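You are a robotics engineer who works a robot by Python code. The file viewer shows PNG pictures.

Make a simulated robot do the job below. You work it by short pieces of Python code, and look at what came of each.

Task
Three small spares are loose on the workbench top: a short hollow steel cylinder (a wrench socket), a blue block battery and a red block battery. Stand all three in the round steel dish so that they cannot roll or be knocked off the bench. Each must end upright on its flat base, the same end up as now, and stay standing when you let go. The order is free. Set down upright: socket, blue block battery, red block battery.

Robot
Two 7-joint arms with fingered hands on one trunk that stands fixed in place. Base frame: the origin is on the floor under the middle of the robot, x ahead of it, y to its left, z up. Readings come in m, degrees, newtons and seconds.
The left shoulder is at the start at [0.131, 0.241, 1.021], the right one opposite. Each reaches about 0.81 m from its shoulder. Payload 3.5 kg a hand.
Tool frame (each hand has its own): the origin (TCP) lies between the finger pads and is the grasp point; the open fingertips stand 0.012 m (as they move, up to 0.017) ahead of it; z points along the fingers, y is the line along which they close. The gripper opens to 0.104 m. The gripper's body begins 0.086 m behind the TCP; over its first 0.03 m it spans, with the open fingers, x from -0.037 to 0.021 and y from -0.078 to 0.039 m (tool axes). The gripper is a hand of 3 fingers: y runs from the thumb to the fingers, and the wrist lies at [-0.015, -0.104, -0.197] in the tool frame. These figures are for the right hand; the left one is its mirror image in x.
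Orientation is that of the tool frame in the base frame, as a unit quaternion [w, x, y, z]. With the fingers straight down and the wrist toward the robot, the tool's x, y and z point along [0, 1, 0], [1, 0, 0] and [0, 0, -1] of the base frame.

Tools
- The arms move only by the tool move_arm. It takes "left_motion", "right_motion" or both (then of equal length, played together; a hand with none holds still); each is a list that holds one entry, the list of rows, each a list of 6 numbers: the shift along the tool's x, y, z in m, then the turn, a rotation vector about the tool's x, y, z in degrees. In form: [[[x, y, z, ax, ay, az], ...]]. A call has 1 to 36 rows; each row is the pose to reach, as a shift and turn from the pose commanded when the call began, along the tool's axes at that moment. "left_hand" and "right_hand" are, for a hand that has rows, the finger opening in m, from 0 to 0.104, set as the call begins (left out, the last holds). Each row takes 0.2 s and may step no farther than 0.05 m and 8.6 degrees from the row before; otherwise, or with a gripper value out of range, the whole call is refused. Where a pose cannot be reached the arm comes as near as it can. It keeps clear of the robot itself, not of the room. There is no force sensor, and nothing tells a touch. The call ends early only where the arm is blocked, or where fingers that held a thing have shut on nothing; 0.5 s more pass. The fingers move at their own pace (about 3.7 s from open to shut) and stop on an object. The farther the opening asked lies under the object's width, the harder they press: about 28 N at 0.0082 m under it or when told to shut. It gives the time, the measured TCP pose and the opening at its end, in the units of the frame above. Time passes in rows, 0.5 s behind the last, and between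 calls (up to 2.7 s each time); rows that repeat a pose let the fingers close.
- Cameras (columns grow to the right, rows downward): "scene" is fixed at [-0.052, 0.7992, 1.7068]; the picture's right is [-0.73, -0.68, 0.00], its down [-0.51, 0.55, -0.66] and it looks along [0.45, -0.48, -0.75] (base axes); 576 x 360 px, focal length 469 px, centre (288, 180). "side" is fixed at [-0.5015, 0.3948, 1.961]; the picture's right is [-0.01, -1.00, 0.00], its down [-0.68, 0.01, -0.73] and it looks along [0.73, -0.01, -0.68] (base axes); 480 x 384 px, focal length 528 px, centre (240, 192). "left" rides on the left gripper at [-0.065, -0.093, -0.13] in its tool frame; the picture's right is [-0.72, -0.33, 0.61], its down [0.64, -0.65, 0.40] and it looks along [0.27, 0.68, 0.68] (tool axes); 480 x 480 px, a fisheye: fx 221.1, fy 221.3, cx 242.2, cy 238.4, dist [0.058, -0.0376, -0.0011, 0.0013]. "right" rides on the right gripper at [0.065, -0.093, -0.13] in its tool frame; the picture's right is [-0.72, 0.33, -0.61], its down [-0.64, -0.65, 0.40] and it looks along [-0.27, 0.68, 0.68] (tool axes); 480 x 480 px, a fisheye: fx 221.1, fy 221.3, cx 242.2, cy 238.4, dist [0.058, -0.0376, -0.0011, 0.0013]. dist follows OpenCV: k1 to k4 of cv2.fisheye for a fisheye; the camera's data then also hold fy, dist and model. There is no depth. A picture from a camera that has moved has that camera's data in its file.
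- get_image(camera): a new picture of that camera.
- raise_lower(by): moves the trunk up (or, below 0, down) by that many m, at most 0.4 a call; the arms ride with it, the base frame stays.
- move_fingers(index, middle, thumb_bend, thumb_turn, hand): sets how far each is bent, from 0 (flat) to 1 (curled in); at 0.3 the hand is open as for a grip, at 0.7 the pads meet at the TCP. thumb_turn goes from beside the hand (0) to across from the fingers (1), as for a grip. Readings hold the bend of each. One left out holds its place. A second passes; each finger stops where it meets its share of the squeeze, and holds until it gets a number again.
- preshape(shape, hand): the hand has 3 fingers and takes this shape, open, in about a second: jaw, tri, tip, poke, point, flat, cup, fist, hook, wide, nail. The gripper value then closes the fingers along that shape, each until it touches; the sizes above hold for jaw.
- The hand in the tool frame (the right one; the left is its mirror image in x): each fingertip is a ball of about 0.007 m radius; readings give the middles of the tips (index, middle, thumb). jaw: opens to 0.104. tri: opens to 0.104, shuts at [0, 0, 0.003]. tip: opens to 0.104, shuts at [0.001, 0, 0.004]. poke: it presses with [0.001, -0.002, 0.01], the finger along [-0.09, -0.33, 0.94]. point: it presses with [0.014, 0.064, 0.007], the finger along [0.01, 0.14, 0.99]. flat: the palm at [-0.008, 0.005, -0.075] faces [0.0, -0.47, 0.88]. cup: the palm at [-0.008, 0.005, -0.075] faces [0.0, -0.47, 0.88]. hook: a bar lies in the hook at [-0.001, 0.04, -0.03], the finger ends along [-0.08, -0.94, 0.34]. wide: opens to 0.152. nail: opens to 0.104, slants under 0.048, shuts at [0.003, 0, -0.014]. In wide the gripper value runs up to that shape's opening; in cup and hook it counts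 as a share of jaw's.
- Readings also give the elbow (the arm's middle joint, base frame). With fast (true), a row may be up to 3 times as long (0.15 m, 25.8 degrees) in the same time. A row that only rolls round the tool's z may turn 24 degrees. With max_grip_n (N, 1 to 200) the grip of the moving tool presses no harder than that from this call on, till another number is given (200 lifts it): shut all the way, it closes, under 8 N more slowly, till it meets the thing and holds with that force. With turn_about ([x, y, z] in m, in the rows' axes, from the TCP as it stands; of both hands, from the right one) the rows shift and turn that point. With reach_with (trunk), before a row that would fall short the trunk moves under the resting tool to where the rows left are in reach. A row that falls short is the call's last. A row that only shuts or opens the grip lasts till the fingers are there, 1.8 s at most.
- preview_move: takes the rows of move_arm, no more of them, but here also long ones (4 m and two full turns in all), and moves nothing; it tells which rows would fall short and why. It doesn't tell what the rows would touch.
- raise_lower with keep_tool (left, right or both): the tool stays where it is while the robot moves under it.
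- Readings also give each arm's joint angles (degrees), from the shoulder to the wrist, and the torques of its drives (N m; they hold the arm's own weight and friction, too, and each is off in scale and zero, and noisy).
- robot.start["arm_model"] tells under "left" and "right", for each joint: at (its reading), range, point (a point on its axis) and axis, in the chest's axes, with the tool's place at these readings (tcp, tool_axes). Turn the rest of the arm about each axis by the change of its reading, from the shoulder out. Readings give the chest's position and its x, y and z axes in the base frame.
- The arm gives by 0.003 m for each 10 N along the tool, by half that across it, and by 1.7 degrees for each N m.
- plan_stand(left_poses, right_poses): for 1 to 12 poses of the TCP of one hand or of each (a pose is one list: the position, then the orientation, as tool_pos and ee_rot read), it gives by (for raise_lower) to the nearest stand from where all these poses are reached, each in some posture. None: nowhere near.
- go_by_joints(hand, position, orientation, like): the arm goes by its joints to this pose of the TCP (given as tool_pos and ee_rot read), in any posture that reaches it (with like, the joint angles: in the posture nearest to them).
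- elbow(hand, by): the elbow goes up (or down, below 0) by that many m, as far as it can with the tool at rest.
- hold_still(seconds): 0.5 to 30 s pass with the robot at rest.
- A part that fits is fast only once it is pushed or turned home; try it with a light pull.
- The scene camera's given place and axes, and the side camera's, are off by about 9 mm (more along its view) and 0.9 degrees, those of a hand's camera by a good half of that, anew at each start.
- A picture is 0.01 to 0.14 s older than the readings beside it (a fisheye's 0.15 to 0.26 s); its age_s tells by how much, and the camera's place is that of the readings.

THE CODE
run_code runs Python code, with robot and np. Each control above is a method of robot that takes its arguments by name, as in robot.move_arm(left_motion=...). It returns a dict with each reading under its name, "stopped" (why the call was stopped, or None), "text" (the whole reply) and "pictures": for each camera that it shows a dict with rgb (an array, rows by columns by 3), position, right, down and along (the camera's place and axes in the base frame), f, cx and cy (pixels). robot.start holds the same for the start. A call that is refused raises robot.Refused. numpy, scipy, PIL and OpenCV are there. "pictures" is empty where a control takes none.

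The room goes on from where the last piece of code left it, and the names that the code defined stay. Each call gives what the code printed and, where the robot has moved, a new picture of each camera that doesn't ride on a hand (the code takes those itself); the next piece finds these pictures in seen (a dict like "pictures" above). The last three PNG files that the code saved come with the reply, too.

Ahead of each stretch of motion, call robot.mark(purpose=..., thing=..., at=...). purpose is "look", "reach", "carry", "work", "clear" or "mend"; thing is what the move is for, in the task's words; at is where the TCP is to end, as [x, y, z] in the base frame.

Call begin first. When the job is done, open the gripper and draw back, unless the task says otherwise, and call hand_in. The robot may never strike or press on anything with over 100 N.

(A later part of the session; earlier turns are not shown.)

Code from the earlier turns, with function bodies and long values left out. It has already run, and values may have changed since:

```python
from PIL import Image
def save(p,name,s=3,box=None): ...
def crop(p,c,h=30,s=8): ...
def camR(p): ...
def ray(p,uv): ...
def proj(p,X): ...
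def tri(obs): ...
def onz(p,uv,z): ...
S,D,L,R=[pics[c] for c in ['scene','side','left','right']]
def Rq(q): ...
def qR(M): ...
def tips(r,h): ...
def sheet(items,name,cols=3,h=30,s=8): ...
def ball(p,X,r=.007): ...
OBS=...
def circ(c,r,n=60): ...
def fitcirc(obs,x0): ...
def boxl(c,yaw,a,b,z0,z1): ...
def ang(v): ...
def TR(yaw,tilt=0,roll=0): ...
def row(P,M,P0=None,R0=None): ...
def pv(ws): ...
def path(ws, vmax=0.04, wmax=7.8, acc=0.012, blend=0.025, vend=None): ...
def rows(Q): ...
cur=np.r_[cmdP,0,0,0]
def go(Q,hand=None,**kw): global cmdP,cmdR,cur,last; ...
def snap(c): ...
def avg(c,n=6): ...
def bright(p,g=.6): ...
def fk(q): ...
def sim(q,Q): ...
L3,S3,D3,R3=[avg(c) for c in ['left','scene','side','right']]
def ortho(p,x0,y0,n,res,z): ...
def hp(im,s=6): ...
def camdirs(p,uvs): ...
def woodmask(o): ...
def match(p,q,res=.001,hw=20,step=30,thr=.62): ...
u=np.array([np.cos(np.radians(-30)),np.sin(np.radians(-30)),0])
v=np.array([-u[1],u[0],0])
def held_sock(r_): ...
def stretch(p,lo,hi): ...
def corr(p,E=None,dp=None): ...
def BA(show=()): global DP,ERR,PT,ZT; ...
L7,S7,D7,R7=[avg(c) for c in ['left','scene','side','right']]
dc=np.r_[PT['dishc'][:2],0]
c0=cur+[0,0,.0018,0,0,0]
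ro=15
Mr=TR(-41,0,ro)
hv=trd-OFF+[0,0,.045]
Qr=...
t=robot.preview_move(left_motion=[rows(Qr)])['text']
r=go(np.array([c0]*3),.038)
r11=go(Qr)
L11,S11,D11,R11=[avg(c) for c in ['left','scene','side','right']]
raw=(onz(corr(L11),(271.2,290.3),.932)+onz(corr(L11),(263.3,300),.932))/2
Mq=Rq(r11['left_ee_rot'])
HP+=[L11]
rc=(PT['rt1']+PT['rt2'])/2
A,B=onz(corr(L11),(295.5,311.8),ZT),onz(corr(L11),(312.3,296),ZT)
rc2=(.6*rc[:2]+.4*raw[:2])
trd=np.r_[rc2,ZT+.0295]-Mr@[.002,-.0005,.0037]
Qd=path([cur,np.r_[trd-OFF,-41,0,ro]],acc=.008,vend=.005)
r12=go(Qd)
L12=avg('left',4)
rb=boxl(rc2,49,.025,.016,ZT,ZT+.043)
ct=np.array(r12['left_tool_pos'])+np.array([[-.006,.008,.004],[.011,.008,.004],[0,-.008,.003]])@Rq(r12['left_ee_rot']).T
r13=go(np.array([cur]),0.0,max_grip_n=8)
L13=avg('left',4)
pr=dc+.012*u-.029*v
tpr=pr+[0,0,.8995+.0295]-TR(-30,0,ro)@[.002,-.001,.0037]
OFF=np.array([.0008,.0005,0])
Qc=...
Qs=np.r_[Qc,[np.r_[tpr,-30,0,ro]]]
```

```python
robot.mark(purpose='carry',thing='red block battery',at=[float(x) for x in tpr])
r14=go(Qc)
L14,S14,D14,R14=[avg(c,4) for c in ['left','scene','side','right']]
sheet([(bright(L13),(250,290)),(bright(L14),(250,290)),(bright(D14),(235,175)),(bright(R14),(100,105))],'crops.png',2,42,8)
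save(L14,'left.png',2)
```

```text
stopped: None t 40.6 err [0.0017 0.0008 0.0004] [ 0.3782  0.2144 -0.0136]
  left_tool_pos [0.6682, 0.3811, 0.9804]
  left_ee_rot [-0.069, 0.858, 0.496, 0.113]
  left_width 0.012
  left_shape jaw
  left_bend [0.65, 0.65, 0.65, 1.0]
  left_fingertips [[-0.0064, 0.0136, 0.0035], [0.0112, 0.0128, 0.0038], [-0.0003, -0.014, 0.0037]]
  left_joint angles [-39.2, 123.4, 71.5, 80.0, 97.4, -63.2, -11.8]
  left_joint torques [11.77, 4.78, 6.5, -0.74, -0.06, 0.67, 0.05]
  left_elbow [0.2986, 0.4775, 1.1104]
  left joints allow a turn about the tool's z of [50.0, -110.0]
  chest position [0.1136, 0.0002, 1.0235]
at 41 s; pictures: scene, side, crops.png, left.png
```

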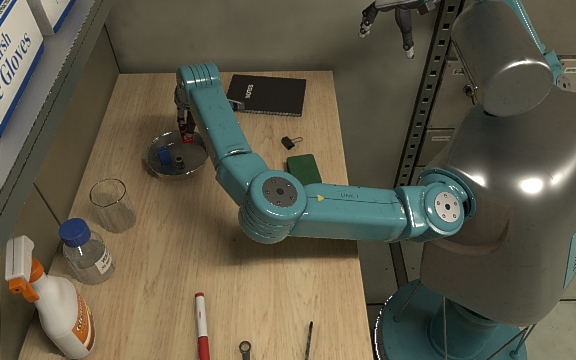

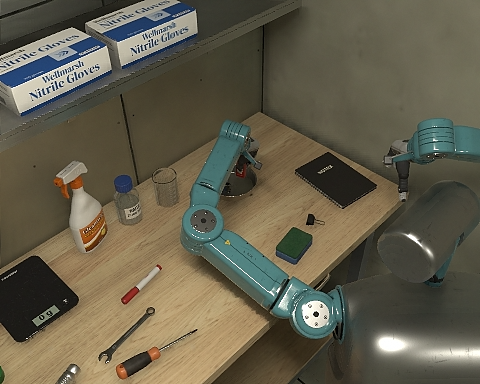

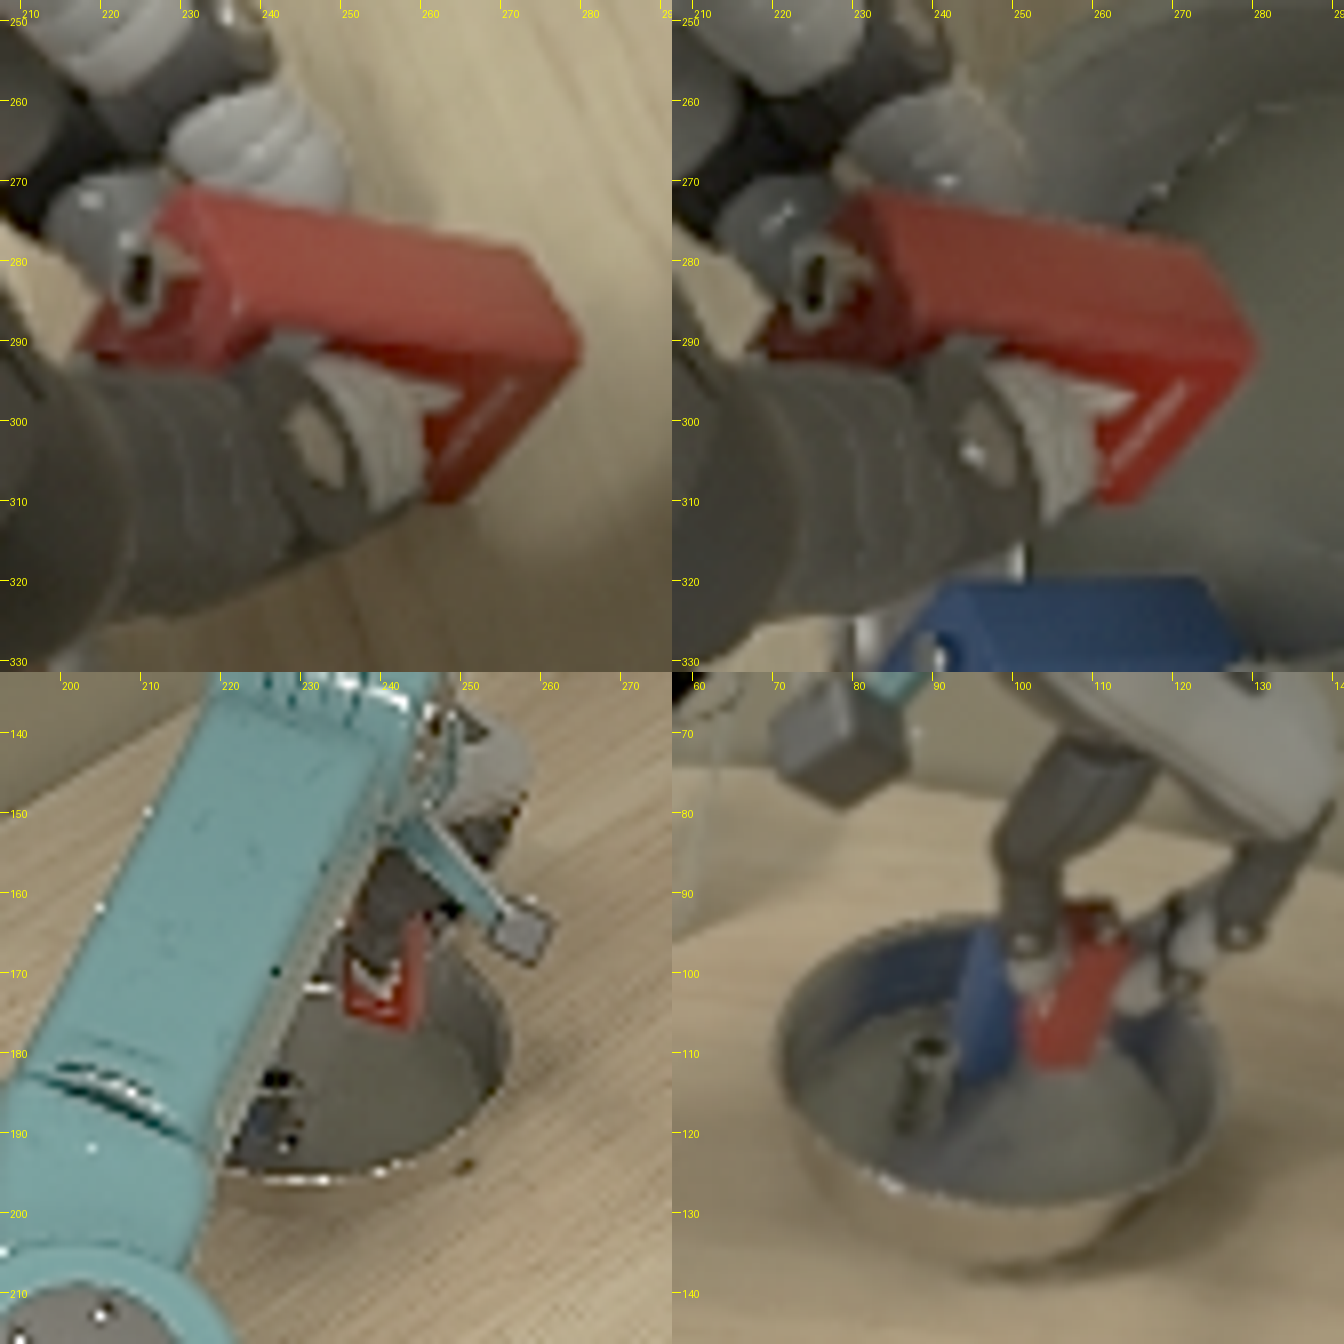

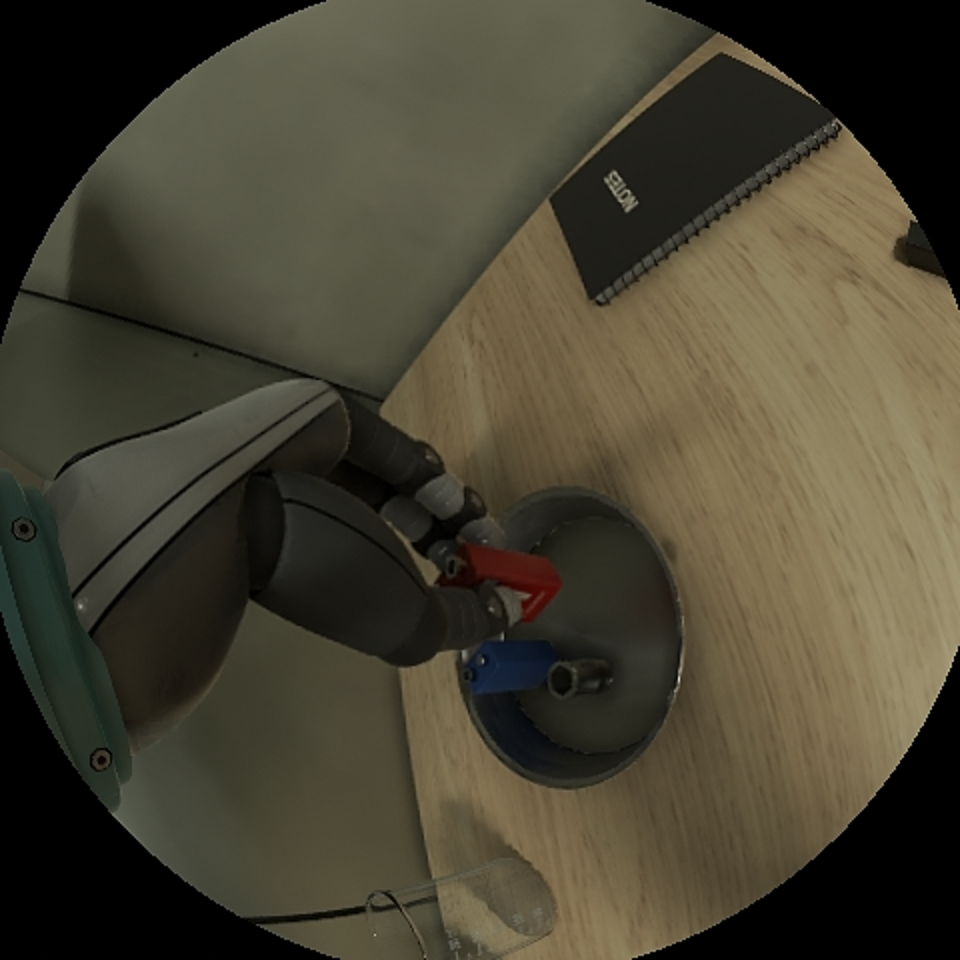

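```python
tp=np.r_[cur[:2],.930]-.005*u+.002*v
Q=path([cur,np.r_[tp[:2],.955,cur[3:]],np.r_[tp,cur[3:]]],acc=.008,vend=.002,blend=.006)
robot.mark(purpose='carry',thing='red block battery',at=[float(x) for x in tp])
r15=go(Q)
L15,S15,D15,R15=[avg(c,4) for c in ['left','scene','side','right']]
sheet([(bright(S15),(182,150)),(bright(L15),(250,290)),(bright(D15),(235,175)),(bright(R15),(100,105))],'crops.png',2,42,8)
```

```text
stopped: None t 42.4 err [ 0.001   0.0014 -0.0006] [ 0.2229  0.256  -0.0341]
  left_tool_pos [0.6642, 0.3859, 0.9294]
  left_ee_rot [-0.068, 0.858, 0.496, 0.114]
  left_width 0.0127
  left_shape jaw
  left_bend [0.66, 0.66, 0.65, 1.0]
  left_fingertips [[-0.0057, 0.0137, 0.0028], [0.0112, 0.0128, 0.0038], [0.0001, -0.0146, 0.0032]]
  left_joint angles [-44.2, 119.7, 71.2, 85.2, 93.2, -57.9, -9.4]
  left_joint torques [9.84, 5.21, 5.52, -0.39, -0.04, 0.43, 0.1]
  left_elbow [0.2908, 0.4901, 1.0883]
  left joints allow a turn about the tool's z of [60.0, -120.0]
  chest position [0.1132, 0.0002, 1.0237]
at 42 s; pictures: scene, side, crops.png
```

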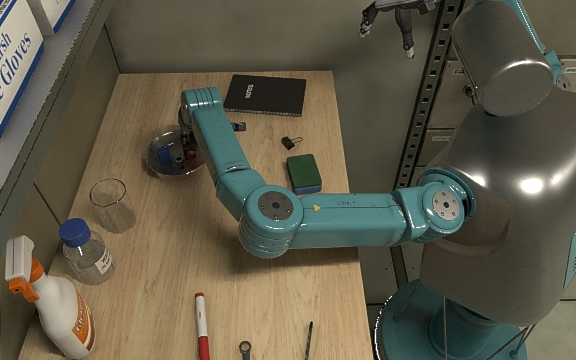

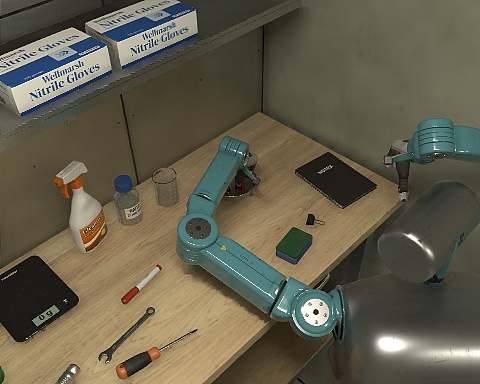

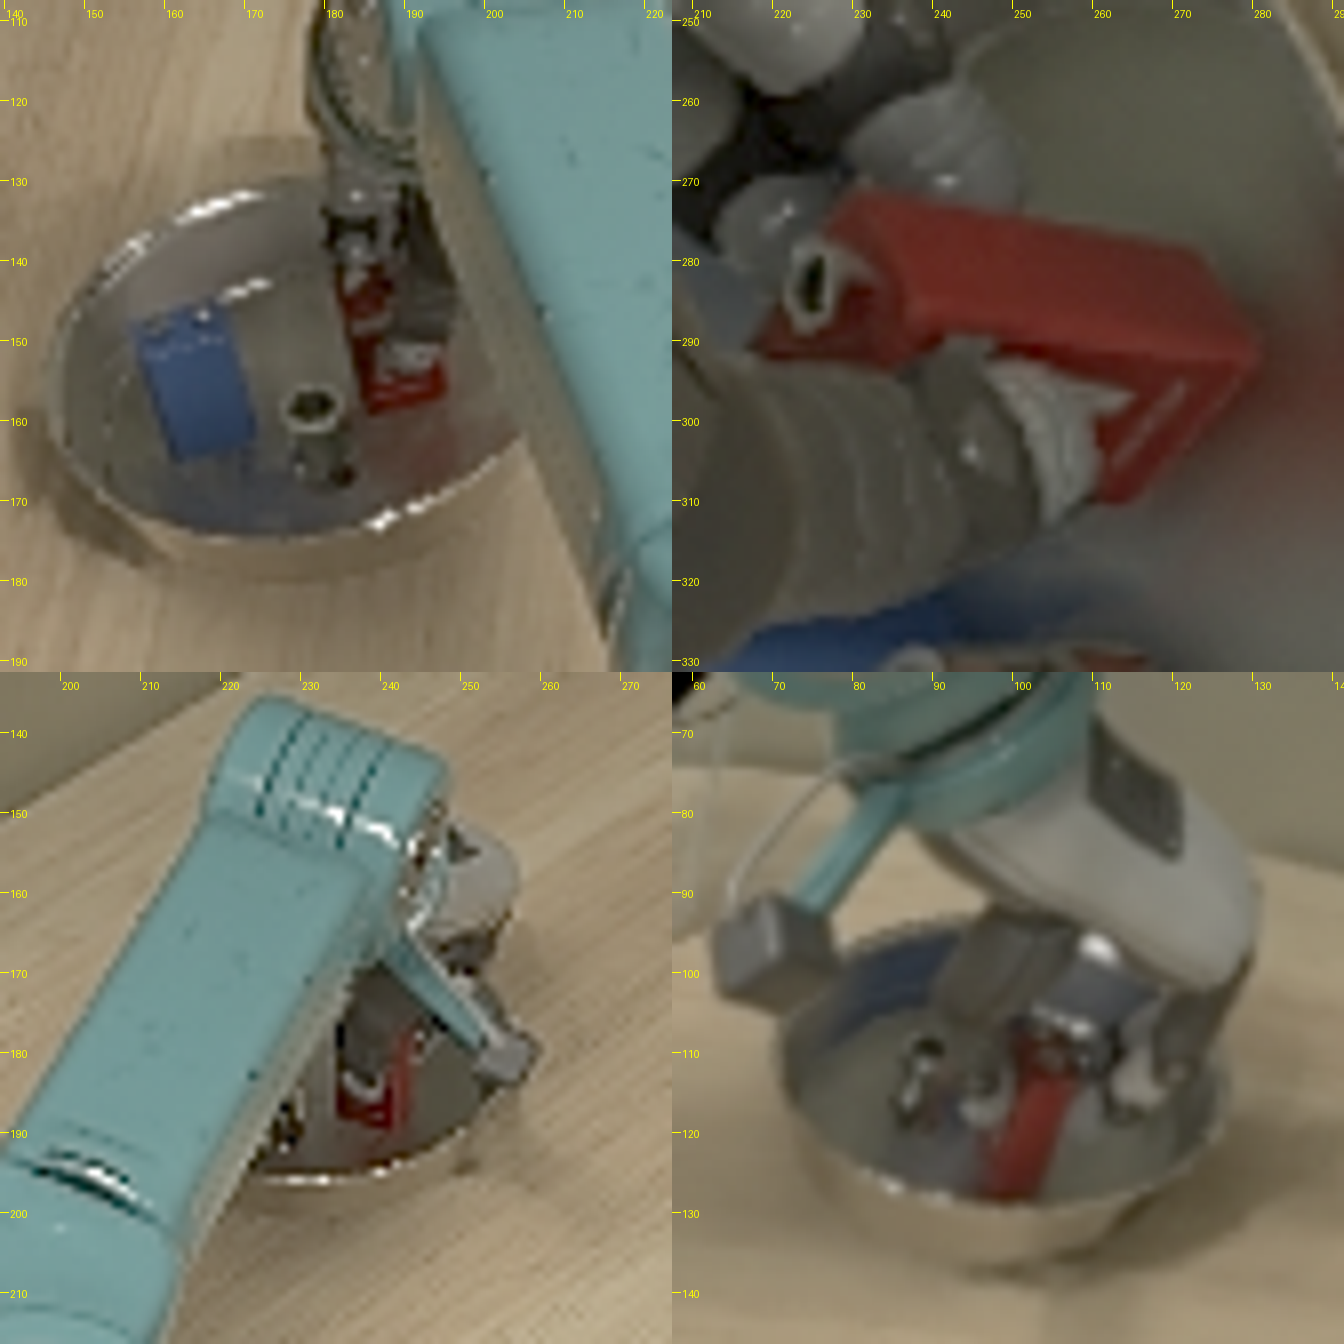

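```python
c0=cur+[0,0,.0005,0,0,0]
Q=path([c0,np.r_[c0[:2],1.01,c0[3:]],[.50,.40,1.07,-22,0,8]],blend=.016,acc=.01,vend=.008)
print(np.c_[Q[:,:3],sim(r15['left_joint angles'],Q)].round(3))
t=robot.preview_move(left_motion=[rows(Q)])['text'];assert 'every row' in t,t
robot.mark(purpose='clear',thing='red block battery',at=[.50,.40,1.07])
r=go(np.array([c0]*3),.038)
assert r['left_width']>.028
r16=go(Q)
L16,S16,D16,R16=[avg(c) for c in ['left','scene','side','right']]
sheet([(bright(S16),(178,152)),(bright(L16),proj(corr(L16),PT['dishc']+[0,0,.02])),(bright(D16),(232,178)),(bright(R16),(100,112))],'crops.png',2,42,8)
Image.fromarray(np.r_[np.hstack([S['rgb'],S16['rgb']]),np.pad(np.hstack([D['rgb'],D16['rgb']]),((0,0),(0,192),(0,0)))]).save('cmp.png')
```

```text
[[  0.663   0.385   0.936 -44.4   119.71   71.204  85.218  93.486 -57.84   -9.422   0.29    0.489   1.093]
 [  0.663   0.385   0.951 -43.158 120.372  71.853  84.025  94.506 -59.68  -10.164   0.291   0.487   1.098]
 [  0.663   0.385   0.974 -41.217 121.648  72.88   81.749  96.106 -62.63  -11.413   0.293   0.483   1.107]
 [  0.657   0.385   1.006 -38.241 122.759  74.117  79.535  97.846 -66.875 -12.275   0.292   0.479   1.118]
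 [  0.625   0.388   1.024 -33.924 118.571  74.594  85.403  97.71  -71.37   -8.288   0.27    0.492   1.119]
 [  0.589   0.392   1.037 -29.815 113.931  75.312  91.546  97.783 -75.984  -4.203   0.247   0.505   1.115]
 [  0.558   0.395   1.049 -26.263 110.167  76.33   96.133  98.347 -80.437  -0.988   0.228   0.514   1.11 ]
 [  0.533   0.397   1.058 -23.519 107.444  77.369  99.22   99.098 -84.14    1.358   0.215   0.52    1.105]
 [  0.515   0.399   1.064 -21.552 105.609  78.248 101.182  99.803 -86.921   2.991   0.206   0.524   1.101]
 [  0.504   0.4     1.068 -20.345 104.537  78.841 102.282 100.302 -88.674   3.981   0.201   0.526   1.099]
 [  0.5     0.4     1.07  -19.884 104.14   79.078 102.68  100.507 -89.353   4.357   0.199   0.526   1.098]]
stopped: None t 44.1 err [ 0.0011  0.0014 -0.0015] [ 0.2229  0.256  -0.0341]
  left_tool_pos [0.6643, 0.3859, 0.929]
  left_ee_rot [-0.068, 0.858, 0.496, 0.114]
  left_width 0.0384
  left_shape jaw
  left_bend [0.56, 0.55, 0.55, 1.0]
  left_fingertips [[-0.0061, 0.0261, 0.0034], [0.0111, 0.0255, 0.0043], [-0.0002, -0.0273, 0.0031]]
  left_joint angles [-44.2, 119.8, 71.1, 85.1, 93.3, -57.9, -9.4]
  left_joint torques [11.35, 4.92, 6.51, -0.62, -0.01, 0.54, 0.06]
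  left_elbow [0.2908, 0.4901, 1.0883]
  left joints allow a turn about the tool's z of [60.0, -120.0]
  chest position [0.1135, 0.0002, 1.0236]
stopped: None t 46.8 err [0.0008 0.0014 0.0003] [-0.1381  0.2044 -0.0269]
  left_tool_pos [0.5008, 0.4014, 1.0703]
  left_ee_rot [-0.039, 0.827, 0.558, 0.06]
  left_width 0.0384
  left_shape jaw
  left_bend [0.56, 0.55, 0.55, 1.0]
  left_fingertips [[-0.0061, 0.0261, 0.0034], [0.0111, 0.0255, 0.0043], [-0.0002, -0.0273, 0.0031]]
  left_joint angles [-17.4, 104.8, 77.2, 101.7, 101.0, -89.5, 3.8]
  left_joint torques [7.32, 8.83, 5.47, -1.22, 0.03, 0.46, 0.01]
  left_elbow [0.2027, 0.5241, 1.0984]
  left joints allow a turn about the tool's z of [80.0, -130.0]
  chest position [0.1148, -0.0004, 1.0228]
at 47 s; pictures: scene, side, crops.png, cmp.png
```

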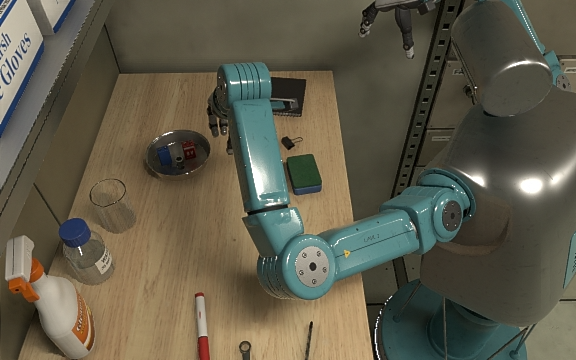

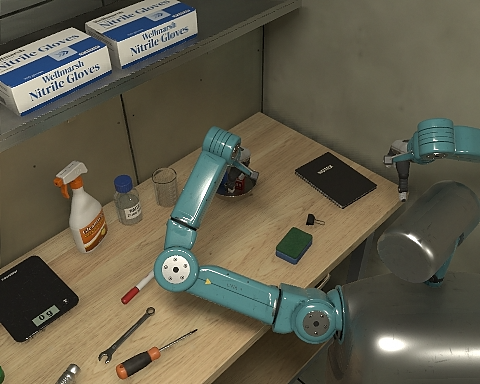

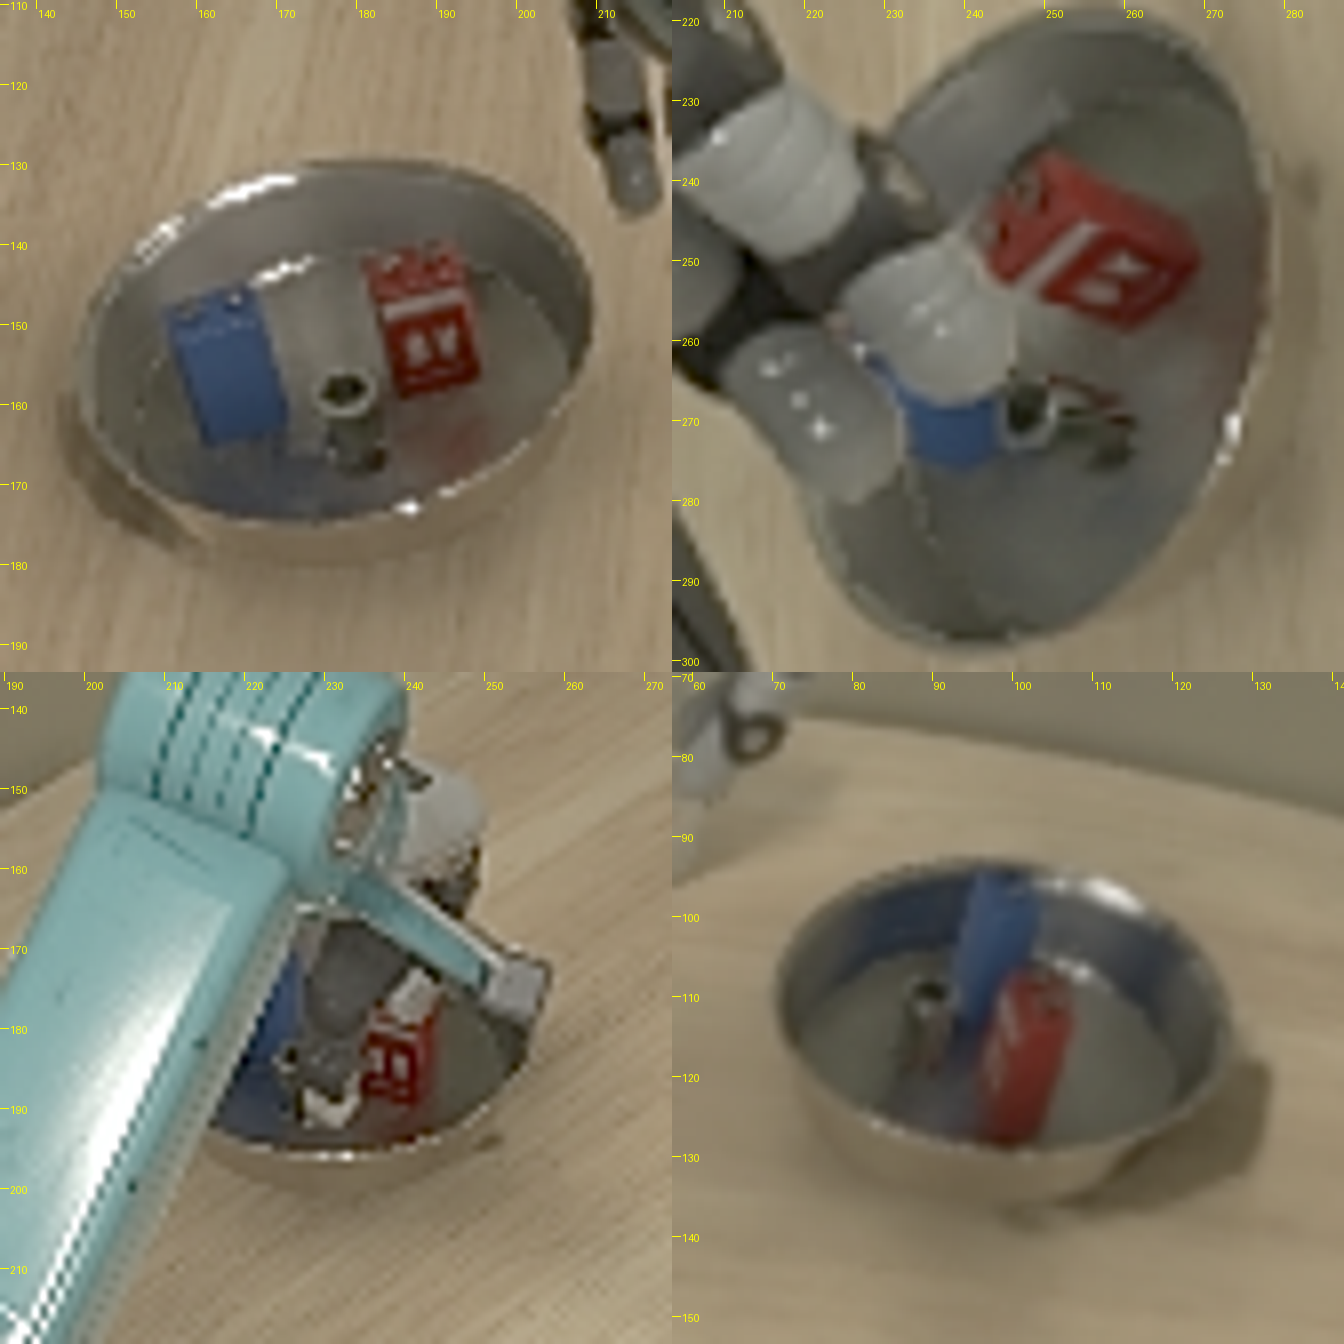

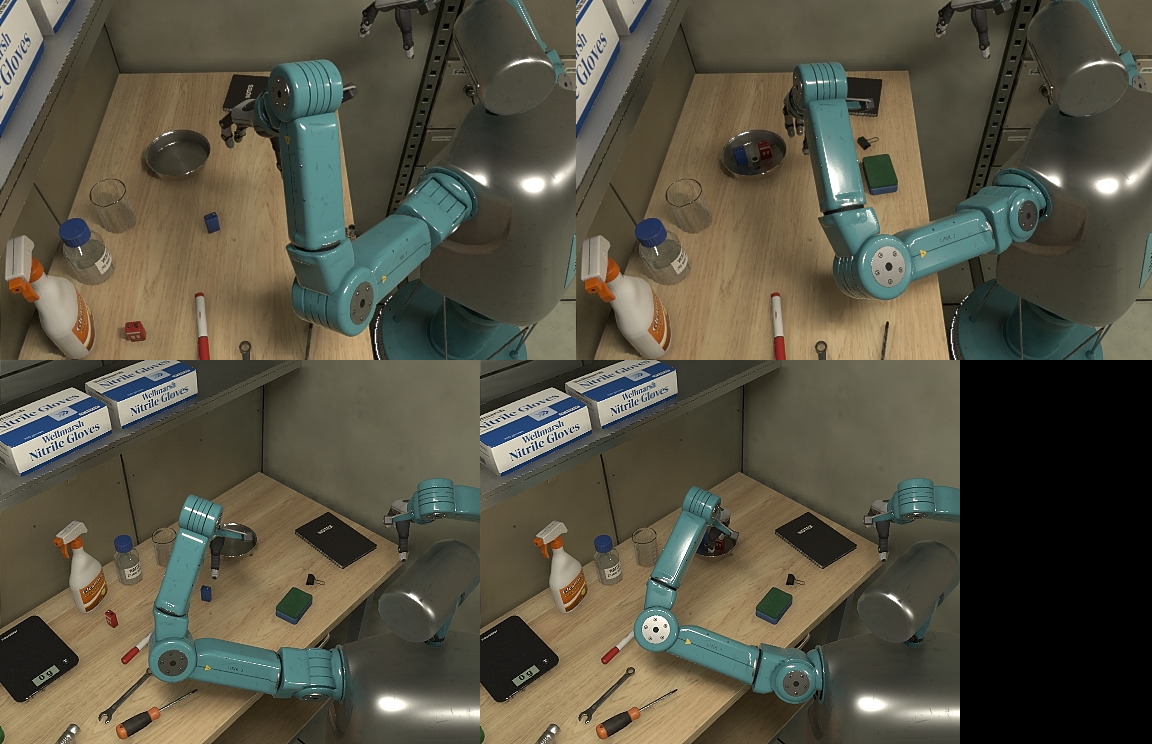

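Request:
hand_in()

```text
Handed in.
```

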